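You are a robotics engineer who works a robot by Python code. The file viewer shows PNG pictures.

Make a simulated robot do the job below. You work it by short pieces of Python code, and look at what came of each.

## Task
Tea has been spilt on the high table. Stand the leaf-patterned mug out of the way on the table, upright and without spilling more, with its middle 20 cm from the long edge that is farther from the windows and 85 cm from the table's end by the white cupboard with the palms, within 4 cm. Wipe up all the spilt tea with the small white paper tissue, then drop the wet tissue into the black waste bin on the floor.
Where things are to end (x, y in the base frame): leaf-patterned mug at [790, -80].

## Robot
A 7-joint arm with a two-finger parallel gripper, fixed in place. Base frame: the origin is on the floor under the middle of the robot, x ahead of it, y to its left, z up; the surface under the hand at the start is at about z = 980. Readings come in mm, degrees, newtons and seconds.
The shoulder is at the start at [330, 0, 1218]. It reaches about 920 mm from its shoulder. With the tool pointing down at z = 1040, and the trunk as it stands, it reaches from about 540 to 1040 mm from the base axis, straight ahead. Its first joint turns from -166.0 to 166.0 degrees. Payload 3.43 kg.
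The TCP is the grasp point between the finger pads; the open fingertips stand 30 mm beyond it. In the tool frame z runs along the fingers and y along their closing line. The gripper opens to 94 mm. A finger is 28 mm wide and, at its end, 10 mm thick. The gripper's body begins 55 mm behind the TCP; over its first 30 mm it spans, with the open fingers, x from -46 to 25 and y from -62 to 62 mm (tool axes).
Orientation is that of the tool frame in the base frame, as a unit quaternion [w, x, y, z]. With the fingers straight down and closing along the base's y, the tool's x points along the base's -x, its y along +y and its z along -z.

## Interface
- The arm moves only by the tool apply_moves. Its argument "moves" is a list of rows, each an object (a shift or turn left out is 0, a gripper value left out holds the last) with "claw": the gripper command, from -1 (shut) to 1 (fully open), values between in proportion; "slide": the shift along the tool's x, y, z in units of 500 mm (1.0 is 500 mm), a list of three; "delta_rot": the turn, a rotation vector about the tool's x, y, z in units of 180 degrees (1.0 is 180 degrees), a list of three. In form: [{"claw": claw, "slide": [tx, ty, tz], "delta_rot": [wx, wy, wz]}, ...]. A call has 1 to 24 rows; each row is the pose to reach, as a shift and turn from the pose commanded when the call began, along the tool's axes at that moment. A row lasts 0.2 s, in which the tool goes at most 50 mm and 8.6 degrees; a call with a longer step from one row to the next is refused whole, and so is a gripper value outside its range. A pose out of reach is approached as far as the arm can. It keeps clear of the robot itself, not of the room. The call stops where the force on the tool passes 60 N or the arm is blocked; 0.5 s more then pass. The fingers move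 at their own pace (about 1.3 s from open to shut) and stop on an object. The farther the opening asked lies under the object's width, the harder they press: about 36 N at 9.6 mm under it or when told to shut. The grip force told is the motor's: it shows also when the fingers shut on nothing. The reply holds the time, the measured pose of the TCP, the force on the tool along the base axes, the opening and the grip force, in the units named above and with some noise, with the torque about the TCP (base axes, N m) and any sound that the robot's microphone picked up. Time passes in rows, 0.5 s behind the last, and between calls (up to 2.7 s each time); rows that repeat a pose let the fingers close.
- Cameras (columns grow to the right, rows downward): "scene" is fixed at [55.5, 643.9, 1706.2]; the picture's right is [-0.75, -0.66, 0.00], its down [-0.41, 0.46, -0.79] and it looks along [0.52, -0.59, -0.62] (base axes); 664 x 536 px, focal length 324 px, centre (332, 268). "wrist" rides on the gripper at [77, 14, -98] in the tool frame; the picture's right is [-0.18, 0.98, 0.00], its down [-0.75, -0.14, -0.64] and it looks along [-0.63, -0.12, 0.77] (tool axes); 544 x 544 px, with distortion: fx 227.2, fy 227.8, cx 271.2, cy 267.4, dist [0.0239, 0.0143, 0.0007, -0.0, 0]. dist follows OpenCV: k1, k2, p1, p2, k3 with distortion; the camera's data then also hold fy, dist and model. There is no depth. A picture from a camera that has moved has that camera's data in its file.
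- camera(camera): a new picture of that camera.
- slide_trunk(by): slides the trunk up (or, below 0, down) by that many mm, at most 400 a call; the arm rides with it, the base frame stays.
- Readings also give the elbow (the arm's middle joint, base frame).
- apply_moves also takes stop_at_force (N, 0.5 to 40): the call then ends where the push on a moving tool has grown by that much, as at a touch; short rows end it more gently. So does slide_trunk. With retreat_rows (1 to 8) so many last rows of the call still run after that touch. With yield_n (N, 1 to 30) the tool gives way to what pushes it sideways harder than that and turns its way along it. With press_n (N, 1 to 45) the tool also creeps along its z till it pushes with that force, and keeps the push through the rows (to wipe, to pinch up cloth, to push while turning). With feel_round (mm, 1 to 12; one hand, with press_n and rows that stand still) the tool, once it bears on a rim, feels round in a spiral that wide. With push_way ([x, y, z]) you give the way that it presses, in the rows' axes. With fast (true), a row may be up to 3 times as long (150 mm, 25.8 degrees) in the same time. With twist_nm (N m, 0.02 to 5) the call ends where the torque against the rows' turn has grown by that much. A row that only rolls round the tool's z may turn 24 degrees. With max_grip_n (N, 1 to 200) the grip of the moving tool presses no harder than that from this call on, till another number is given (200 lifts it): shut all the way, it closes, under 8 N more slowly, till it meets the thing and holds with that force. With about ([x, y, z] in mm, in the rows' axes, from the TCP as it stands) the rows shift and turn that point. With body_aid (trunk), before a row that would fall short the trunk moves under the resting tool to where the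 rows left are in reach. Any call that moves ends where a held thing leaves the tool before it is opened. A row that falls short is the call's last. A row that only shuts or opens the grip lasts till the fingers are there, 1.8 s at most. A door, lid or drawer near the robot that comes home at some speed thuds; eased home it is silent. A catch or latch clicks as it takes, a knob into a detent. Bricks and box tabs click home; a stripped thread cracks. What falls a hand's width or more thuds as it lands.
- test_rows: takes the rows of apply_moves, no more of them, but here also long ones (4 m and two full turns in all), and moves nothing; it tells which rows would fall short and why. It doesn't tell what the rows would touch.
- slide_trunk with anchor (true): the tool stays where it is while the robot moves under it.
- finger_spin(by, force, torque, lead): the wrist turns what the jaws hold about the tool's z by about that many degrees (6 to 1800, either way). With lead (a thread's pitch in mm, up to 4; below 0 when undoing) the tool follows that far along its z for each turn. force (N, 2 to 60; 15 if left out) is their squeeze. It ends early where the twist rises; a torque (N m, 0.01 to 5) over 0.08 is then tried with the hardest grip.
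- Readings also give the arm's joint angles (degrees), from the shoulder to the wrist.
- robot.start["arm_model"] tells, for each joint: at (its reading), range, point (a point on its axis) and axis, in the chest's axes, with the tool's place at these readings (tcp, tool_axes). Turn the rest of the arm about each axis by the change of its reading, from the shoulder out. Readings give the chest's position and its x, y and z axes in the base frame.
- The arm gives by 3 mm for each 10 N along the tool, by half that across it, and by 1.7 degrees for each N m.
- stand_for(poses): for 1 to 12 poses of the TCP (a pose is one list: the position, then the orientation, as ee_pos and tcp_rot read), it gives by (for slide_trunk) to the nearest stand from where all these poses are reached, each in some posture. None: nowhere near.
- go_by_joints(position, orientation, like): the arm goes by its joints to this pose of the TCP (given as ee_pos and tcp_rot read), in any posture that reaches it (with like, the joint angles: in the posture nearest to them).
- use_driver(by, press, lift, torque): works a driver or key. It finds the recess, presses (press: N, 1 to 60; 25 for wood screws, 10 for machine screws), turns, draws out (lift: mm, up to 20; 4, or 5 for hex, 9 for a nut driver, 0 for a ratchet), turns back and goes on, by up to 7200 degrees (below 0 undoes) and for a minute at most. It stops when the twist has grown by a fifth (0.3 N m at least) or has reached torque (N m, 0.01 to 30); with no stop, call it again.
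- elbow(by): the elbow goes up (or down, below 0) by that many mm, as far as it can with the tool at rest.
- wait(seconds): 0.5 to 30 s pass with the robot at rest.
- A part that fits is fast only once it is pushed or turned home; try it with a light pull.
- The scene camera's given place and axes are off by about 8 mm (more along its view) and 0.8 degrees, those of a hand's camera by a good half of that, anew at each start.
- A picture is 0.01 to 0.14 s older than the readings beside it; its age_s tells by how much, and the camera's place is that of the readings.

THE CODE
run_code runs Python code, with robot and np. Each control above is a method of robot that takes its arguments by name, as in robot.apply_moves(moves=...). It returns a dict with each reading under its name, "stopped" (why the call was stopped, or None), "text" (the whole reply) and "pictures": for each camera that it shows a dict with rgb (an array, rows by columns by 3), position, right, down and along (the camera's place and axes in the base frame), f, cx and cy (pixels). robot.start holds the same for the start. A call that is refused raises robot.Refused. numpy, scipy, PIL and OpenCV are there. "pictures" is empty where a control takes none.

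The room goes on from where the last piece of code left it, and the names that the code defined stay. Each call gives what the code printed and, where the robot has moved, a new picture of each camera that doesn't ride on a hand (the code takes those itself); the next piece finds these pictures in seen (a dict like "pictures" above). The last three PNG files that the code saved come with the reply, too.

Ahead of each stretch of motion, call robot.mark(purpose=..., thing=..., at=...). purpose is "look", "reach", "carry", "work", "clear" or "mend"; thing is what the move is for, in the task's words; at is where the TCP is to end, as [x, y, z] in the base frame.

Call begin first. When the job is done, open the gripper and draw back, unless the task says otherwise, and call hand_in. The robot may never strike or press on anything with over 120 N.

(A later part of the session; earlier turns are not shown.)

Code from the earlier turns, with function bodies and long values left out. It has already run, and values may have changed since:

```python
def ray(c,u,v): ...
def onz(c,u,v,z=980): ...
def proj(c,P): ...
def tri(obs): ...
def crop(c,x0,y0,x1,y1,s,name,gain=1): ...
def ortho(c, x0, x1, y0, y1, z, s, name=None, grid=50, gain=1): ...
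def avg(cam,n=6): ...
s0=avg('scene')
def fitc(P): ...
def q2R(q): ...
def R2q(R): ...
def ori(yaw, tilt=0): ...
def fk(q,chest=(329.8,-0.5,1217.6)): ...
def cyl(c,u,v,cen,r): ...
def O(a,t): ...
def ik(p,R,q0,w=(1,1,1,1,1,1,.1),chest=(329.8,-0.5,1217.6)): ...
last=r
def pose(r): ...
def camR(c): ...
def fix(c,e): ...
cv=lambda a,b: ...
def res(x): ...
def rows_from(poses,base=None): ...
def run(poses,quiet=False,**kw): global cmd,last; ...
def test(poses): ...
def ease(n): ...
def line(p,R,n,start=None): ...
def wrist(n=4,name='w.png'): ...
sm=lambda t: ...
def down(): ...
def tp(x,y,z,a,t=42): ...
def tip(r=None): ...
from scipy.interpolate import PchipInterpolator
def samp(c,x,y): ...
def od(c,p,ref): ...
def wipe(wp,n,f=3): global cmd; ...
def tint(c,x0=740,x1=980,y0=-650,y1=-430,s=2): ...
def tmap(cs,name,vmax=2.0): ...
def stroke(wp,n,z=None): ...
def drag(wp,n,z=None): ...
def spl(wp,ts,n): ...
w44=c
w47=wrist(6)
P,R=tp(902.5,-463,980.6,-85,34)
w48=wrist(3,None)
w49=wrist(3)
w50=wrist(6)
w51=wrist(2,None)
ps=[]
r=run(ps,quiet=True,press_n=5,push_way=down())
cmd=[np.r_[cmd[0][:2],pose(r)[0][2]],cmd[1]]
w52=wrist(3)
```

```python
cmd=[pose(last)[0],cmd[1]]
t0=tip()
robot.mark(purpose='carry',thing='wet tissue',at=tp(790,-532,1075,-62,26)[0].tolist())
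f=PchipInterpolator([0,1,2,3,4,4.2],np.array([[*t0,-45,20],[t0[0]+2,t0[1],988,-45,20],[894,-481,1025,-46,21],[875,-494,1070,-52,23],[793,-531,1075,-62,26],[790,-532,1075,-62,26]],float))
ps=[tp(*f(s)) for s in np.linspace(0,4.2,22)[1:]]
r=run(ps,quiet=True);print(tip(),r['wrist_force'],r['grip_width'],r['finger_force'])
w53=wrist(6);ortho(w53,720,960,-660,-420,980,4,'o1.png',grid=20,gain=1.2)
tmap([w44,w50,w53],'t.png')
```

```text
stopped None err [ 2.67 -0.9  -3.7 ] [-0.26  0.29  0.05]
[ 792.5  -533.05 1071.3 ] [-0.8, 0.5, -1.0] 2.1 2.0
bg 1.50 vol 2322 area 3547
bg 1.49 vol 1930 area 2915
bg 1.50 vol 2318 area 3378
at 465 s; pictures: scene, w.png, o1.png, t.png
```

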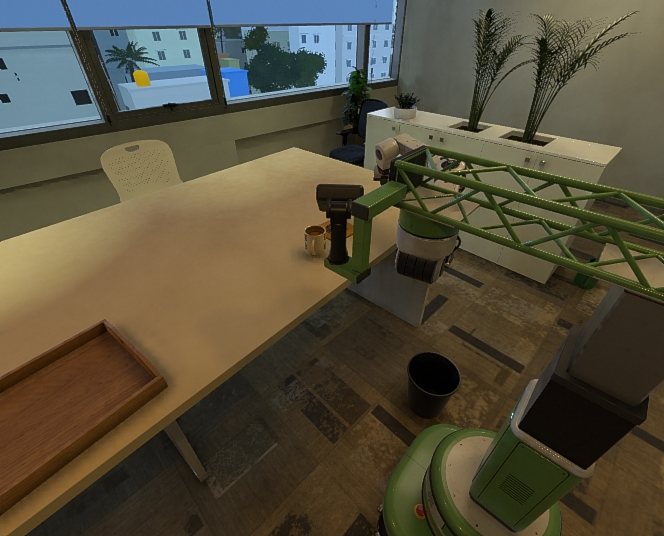

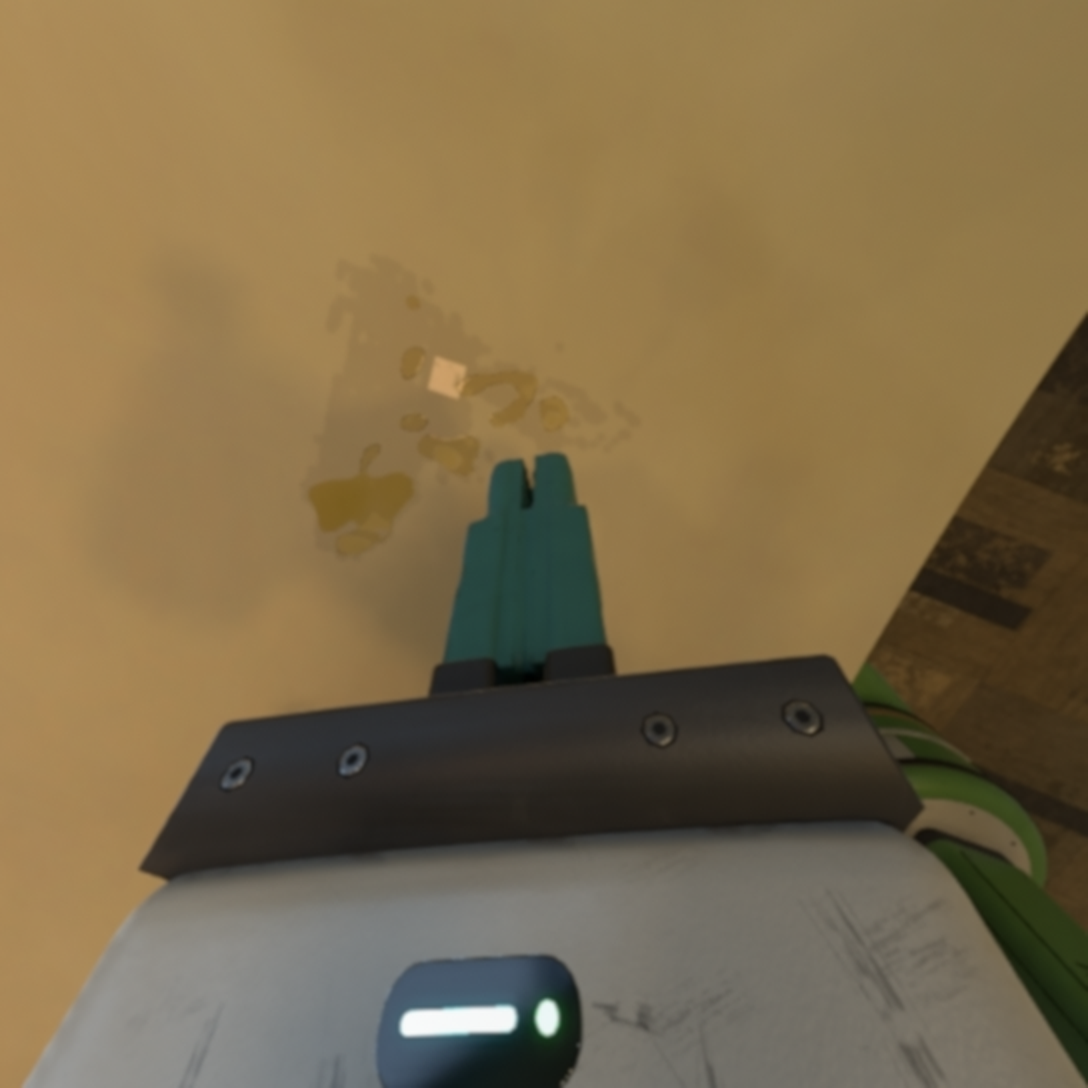

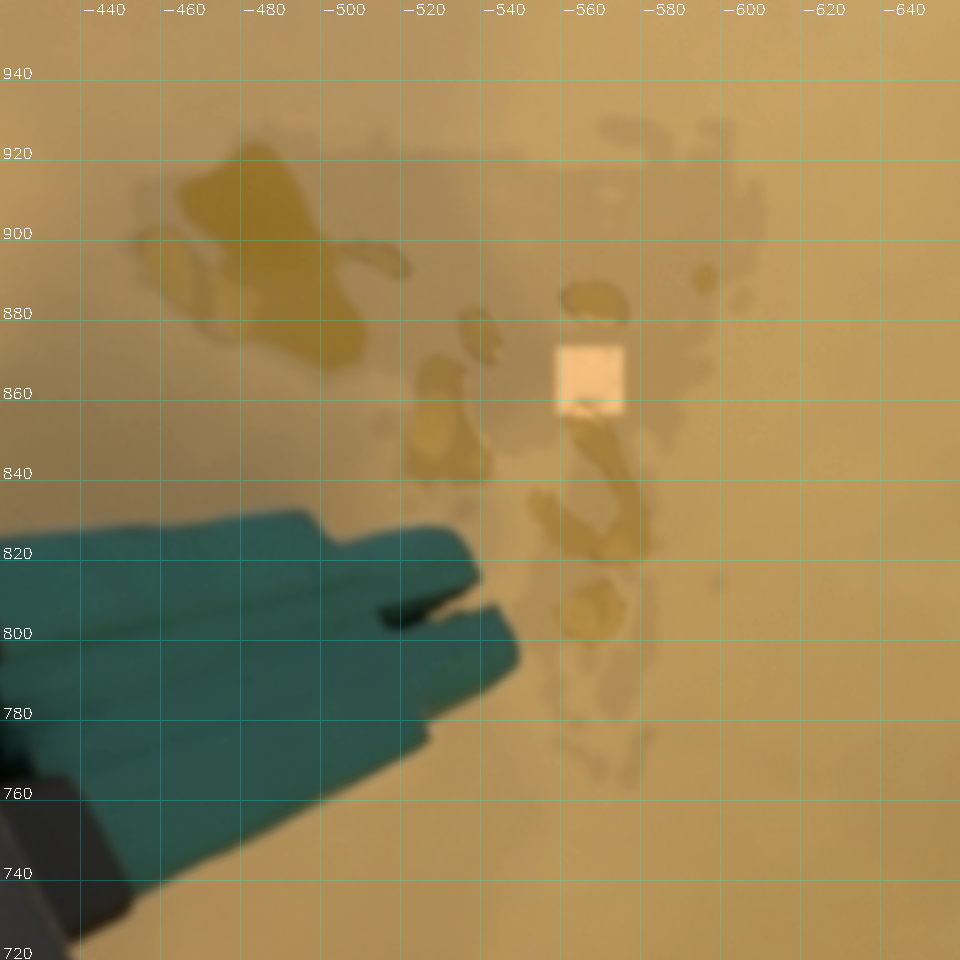

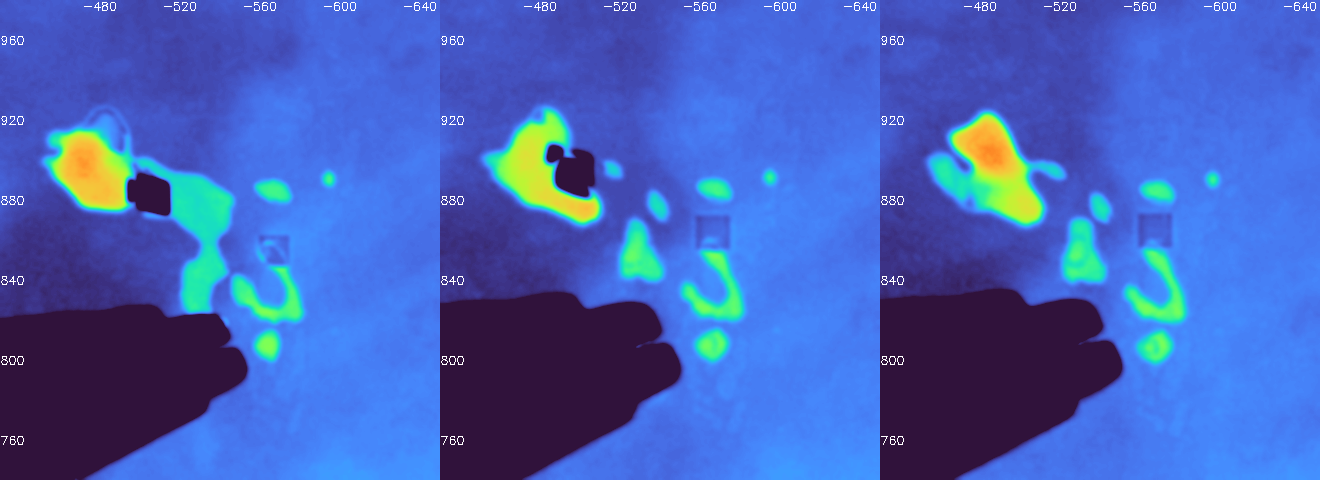

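```python
cmd=[pose(last)[0],cmd[1]]
t0=tip()
for zend in (470,500,540):
    ps=spl([[*t0,-62,26],[620,-520,1085,-72,18],[450,-490,1010,-83,10],[345,-445,780,-90,3],[316,-430,zend,-90,0]],[0,1.1,1.9,2.9,4.4],24)
    print(zend,max(np.linalg.norm(np.diff([p[0] for p in ps],axis=0),axis=1)));test(ps)
print(np.array([p[0] for p in ps]))
```

```text
470 53.968224440222386
every row is in reach
500 50.831741048755454
every row is in reach
540 49.19511261991241
every row is in reach
[[ 785.52 -532.42 1106.05]
 [ 766.94 -531.95 1109.98]
 [ 738.87 -530.99 1114.65]
 [ 703.65 -529.41 1118.54]
 [ 663.66 -527.08 1120.12]
 [ 621.25 -523.85 1117.86]
 [ 578.63 -519.58 1110.45]
 [ 537.19 -514.34 1097.36]
 [ 498.17 -508.2  1078.27]
 [ 462.77 -501.23 1052.85]
 [ 432.17 -493.55 1020.85]
 [ 406.54 -485.43  983.03]
 [ 385.37 -477.25  940.8 ]
 [ 368.1  -469.43  895.63]
 [ 354.22 -462.36  848.97]
 [ 343.18 -456.44  802.26]
 [ 334.5  -451.9   756.87]
 [ 327.9  -448.62  713.94]
 [ 323.08 -446.38  674.57]
 [ 319.78 -444.99  639.88]
 [ 317.7  -444.26  610.97]
 [ 316.57 -443.98  588.95]
 [ 316.09 -443.96  574.92]
 [ 316.   -444.    570.  ]]
at 465 s; pictures: scene
```

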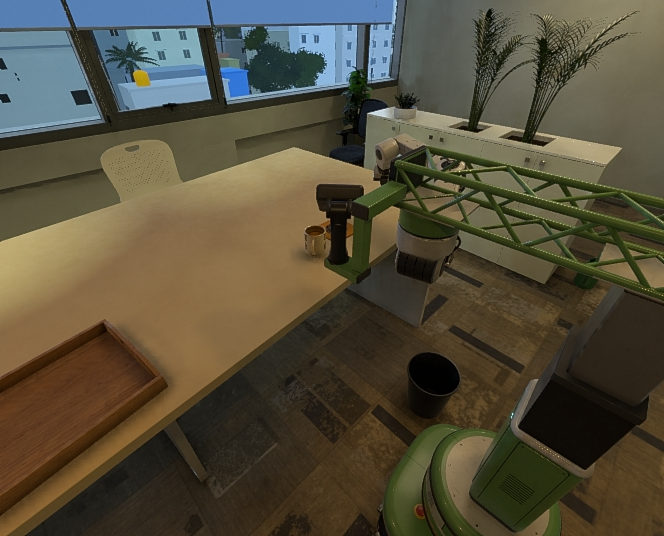

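```python
ps=spl([[*t0,-62,26],[620,-520,1085,-72,18],[450,-490,1010,-83,10],[345,-445,780,-90,3],[316,-428,485,-90,0]],[0,1.05,1.8,2.8,4.45],24)
print(max(np.linalg.norm(np.diff([p[0] for p in ps],axis=0),axis=1)))
robot.mark(purpose='carry',thing='wet tissue',at=ps[-1][0].tolist())
r=run(ps)
w54=wrist(4)
s2=avg('scene',4);crop(s2,380,280,500,430,7,'c2.png',2)
ortho(w54,130,500,-620,-250,272,2.5,'o1.png',grid=50,gain=2)
```

```text
50.30005399501059
Traceback (most recent call last):
  File "code63", line 5, in <module>
    r=run(ps)
  File "code10", line 13, in run
    r=robot.apply_moves(moves=rows_from(poses),**kw);last=r
Refused: row 15 steps farther than a row can; nothing moved
at 465 s; pictures: scene
```

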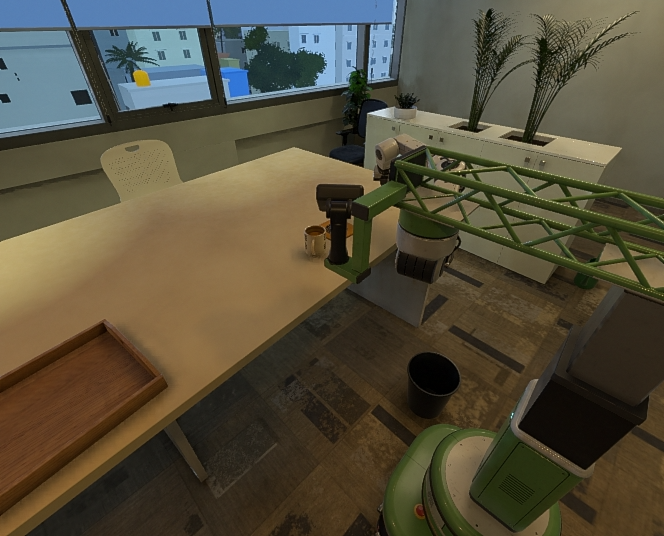

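```python
dense=[tuple(cmd)]+spl([[*t0,-62,26],[620,-520,1085,-72,18],[450,-490,1010,-83,10],[345,-445,780,-90,3],[316,-428,480,-90,0]],[0,1.05,1.8,2.8,4.45],1500)
L=np.r_[0,np.cumsum(np.linalg.norm(np.diff([p[0] for p in dense],axis=0),axis=1))]
v=np.array([.2,.5,.8]+[1]*17+[.85,.62,.38,.14]);sv=np.cumsum(v)/v.sum()*L[-1]
ps=[dense[min(np.searchsorted(L,s),len(dense)-1)] for s in sv]
print(max(np.linalg.norm(np.diff([p[0] for p in ps],axis=0),axis=1)));test(ps)
robot.mark(purpose='carry',thing='wet tissue',at=ps[-1][0].tolist())
r=run(ps)
w54=wrist(4)
s2=avg('scene',4);crop(s2,380,280,500,430,7,'c2.png',2)
ortho(w54,130,500,-620,-250,272,2.5,'o1.png',grid=50,gain=2)
```

```text
45.81565492870929
every row is in reach
clock: 470.1
ee_pos: [315.1, -446.3, 512.8]
tcp_rot: [0.001, 0.708, -0.706, -0.001]
wrist_force: [-0.1, -0.3, -0.6]
torque: [0.02, 0.0, -0.04]
grip_width: 2.1
finger_force: 2.4
joint angles: [121.1, 49.3, -118.1, 35.7, -98.0, 42.6, 18.6]
elbow: [220.1, -250.4, 962.8]
joints allow a turn about the tool's z of: [150.0, -190.0]
trunk travel left (down, up): [-415.0, 195.0]
chest position: [328.6, 0.0, 1218.5]
chest axes: [[1.0, 0.0, 0.0], [0.0, 1.0, 0.0001], [0.0, -0.0001, 1.0]]
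stopped None err [-0.9 -4.3  2.8] [0.   0.16 0.16]
at 471 s; pictures: scene, w.png, c2.png, o1.png
```

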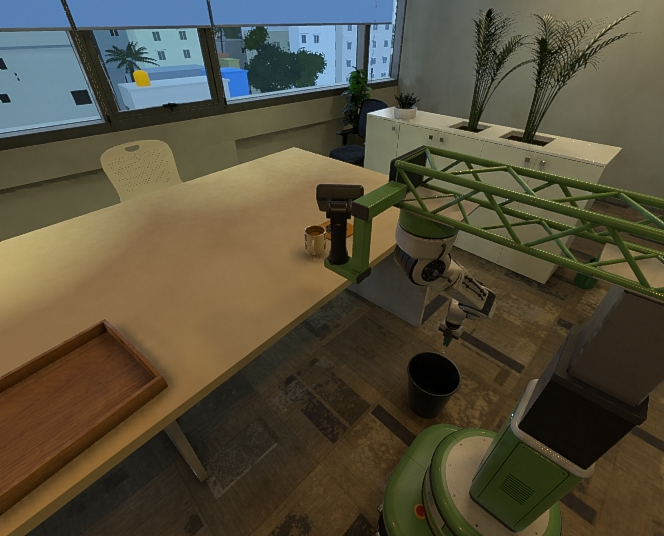

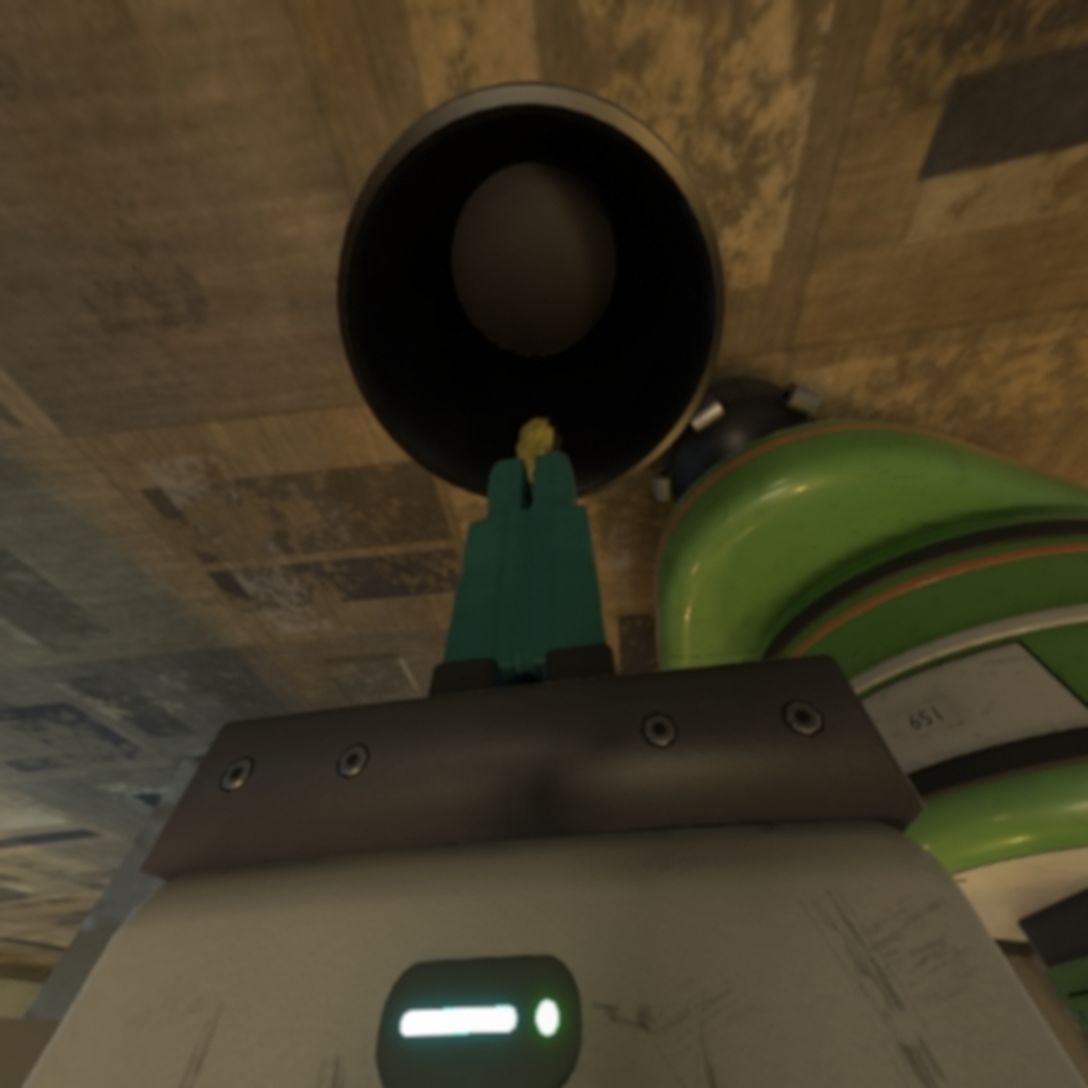

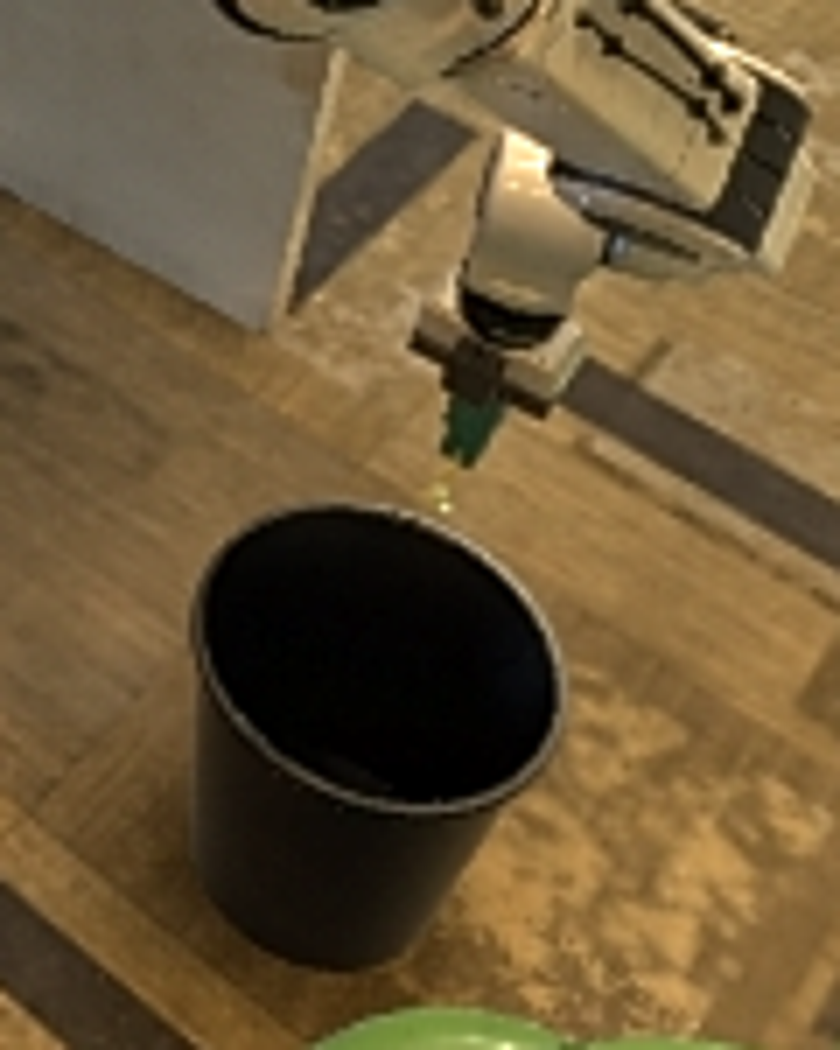

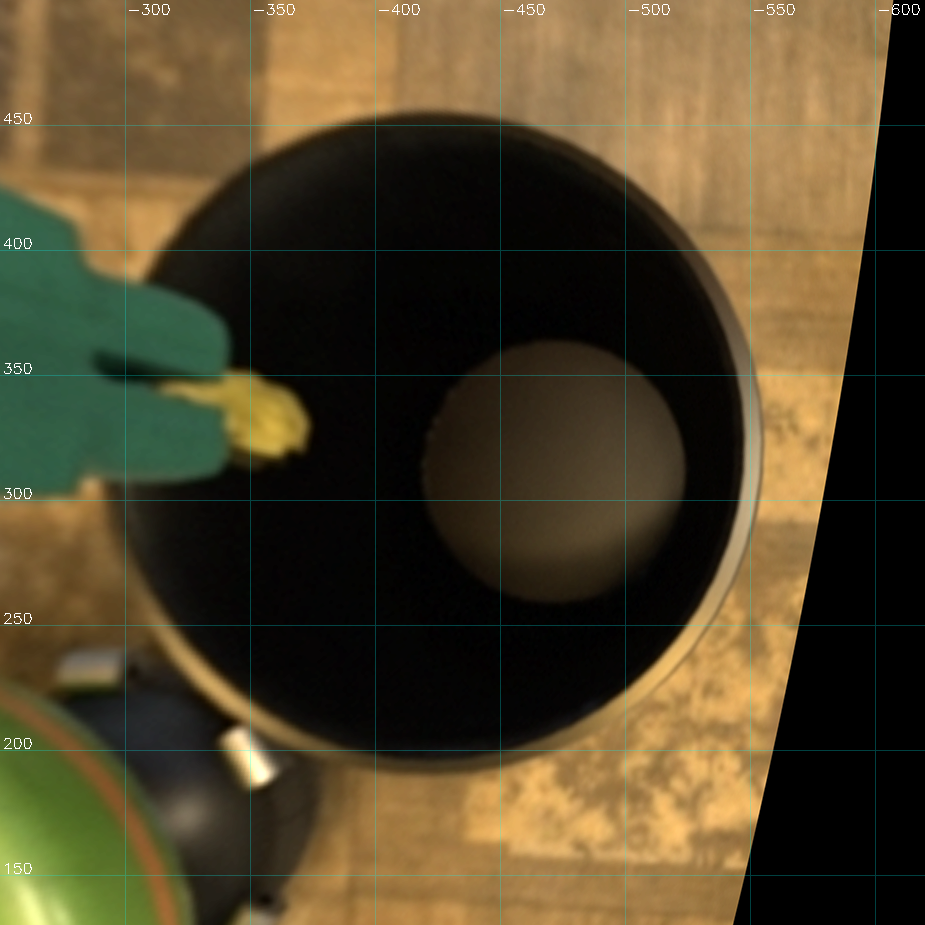

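```python
robot.mark(purpose='clear',thing='wet tissue',at=cmd[0].tolist())
r=run([(cmd[0],cmd[1],1)],max_grip_n=200)
w55=wrist(4)
crop(w55,160,30,380,300,4,'c0.png',2)
```

```text
clock: 472.6
ee_pos: [315.5, -446.6, 512.7]
tcp_rot: [0.001, 0.708, -0.706, -0.001]
wrist_force: [-0.4, -0.1, -0.6]
mean force: [0.1, -0.14, 0.16]
torque: [-0.01, 0.0, -0.02]
grip_width: 94.3
finger_force: 0.0
joint angles: [120.9, 49.3, -118.0, 35.6, -97.9, 42.5, 18.6]
elbow: [219.4, -246.0, 961.1]
joints allow a turn about the tool's z of: [150.0, -190.0]
trunk travel left (down, up): [-415.0, 195.0]
chest position: [328.7, 0.0, 1218.5]
chest axes: [[1.0, 0.0, -0.0001], [0.0, 1.0, 0.0001], [0.0001, -0.0001, 1.0]]
stopped None err [-0.5 -4.6  2.7] [0.   0.16 0.16]
at 473 s; pictures: scene, w.png, c0.png
```

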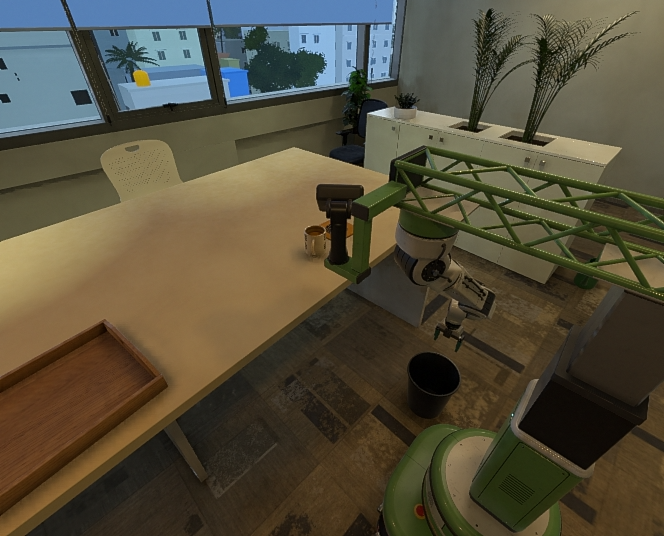

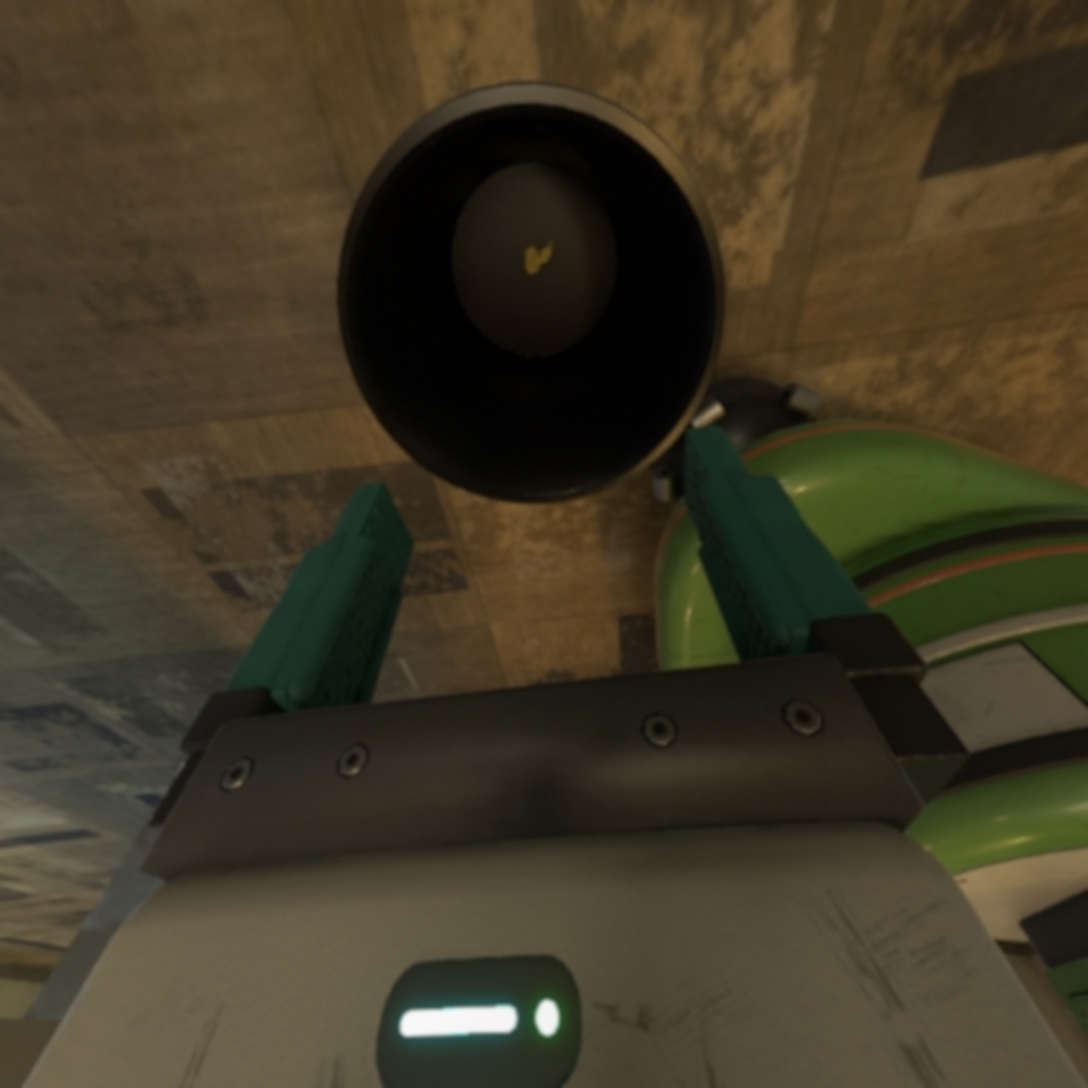

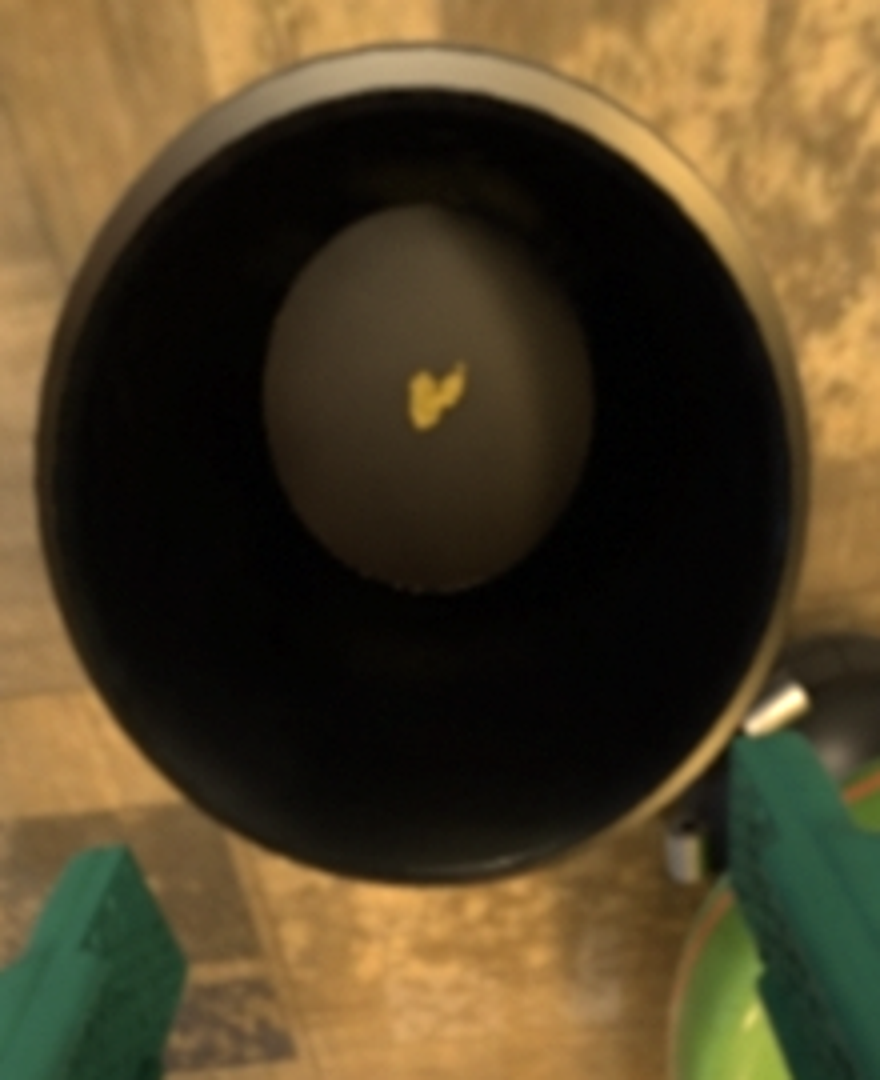

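```python
pe=cmd[0]+[0,0,200]
robot.mark(purpose='clear',thing='black waste bin',at=pe.tolist())
r=run(line(pe,cmd[1],8),quiet=True)
s3=avg('scene',4);crop(s3,290,200,370,270,12,'c2.png',1.3)
print('mug rim (scene)',onz(s3,290+202/8-.5,150+647/8-.5,1078.7),'scene offset at the start',onz(s0,340+445/16-.5,165+298/16-.5,1078.7)[:2]-[901,-554.5])
```

```text
stopped None err [-1.3 -1.4  3.1] [0.   0.16 0.16]
mug rim (scene) [ 784.14  -81.07 1078.7 ] scene offset at the start [-7.41  3.94]
at 475 s; pictures: scene, c2.png
```

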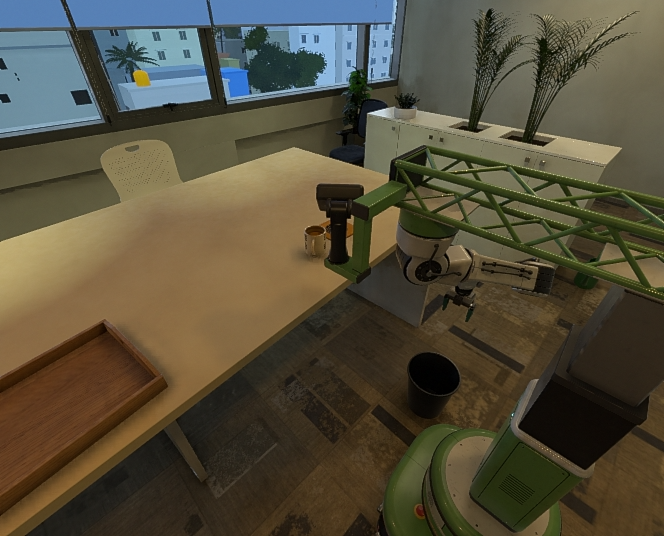

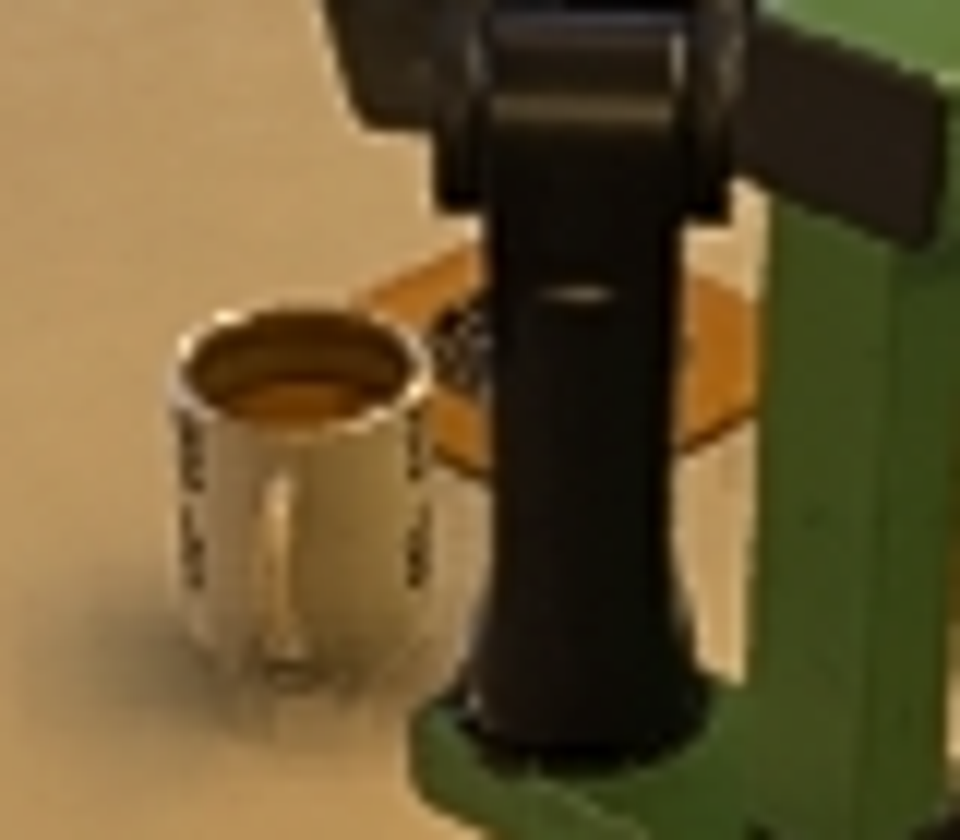

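Request:
hand_in()

```text
Handed in.
```

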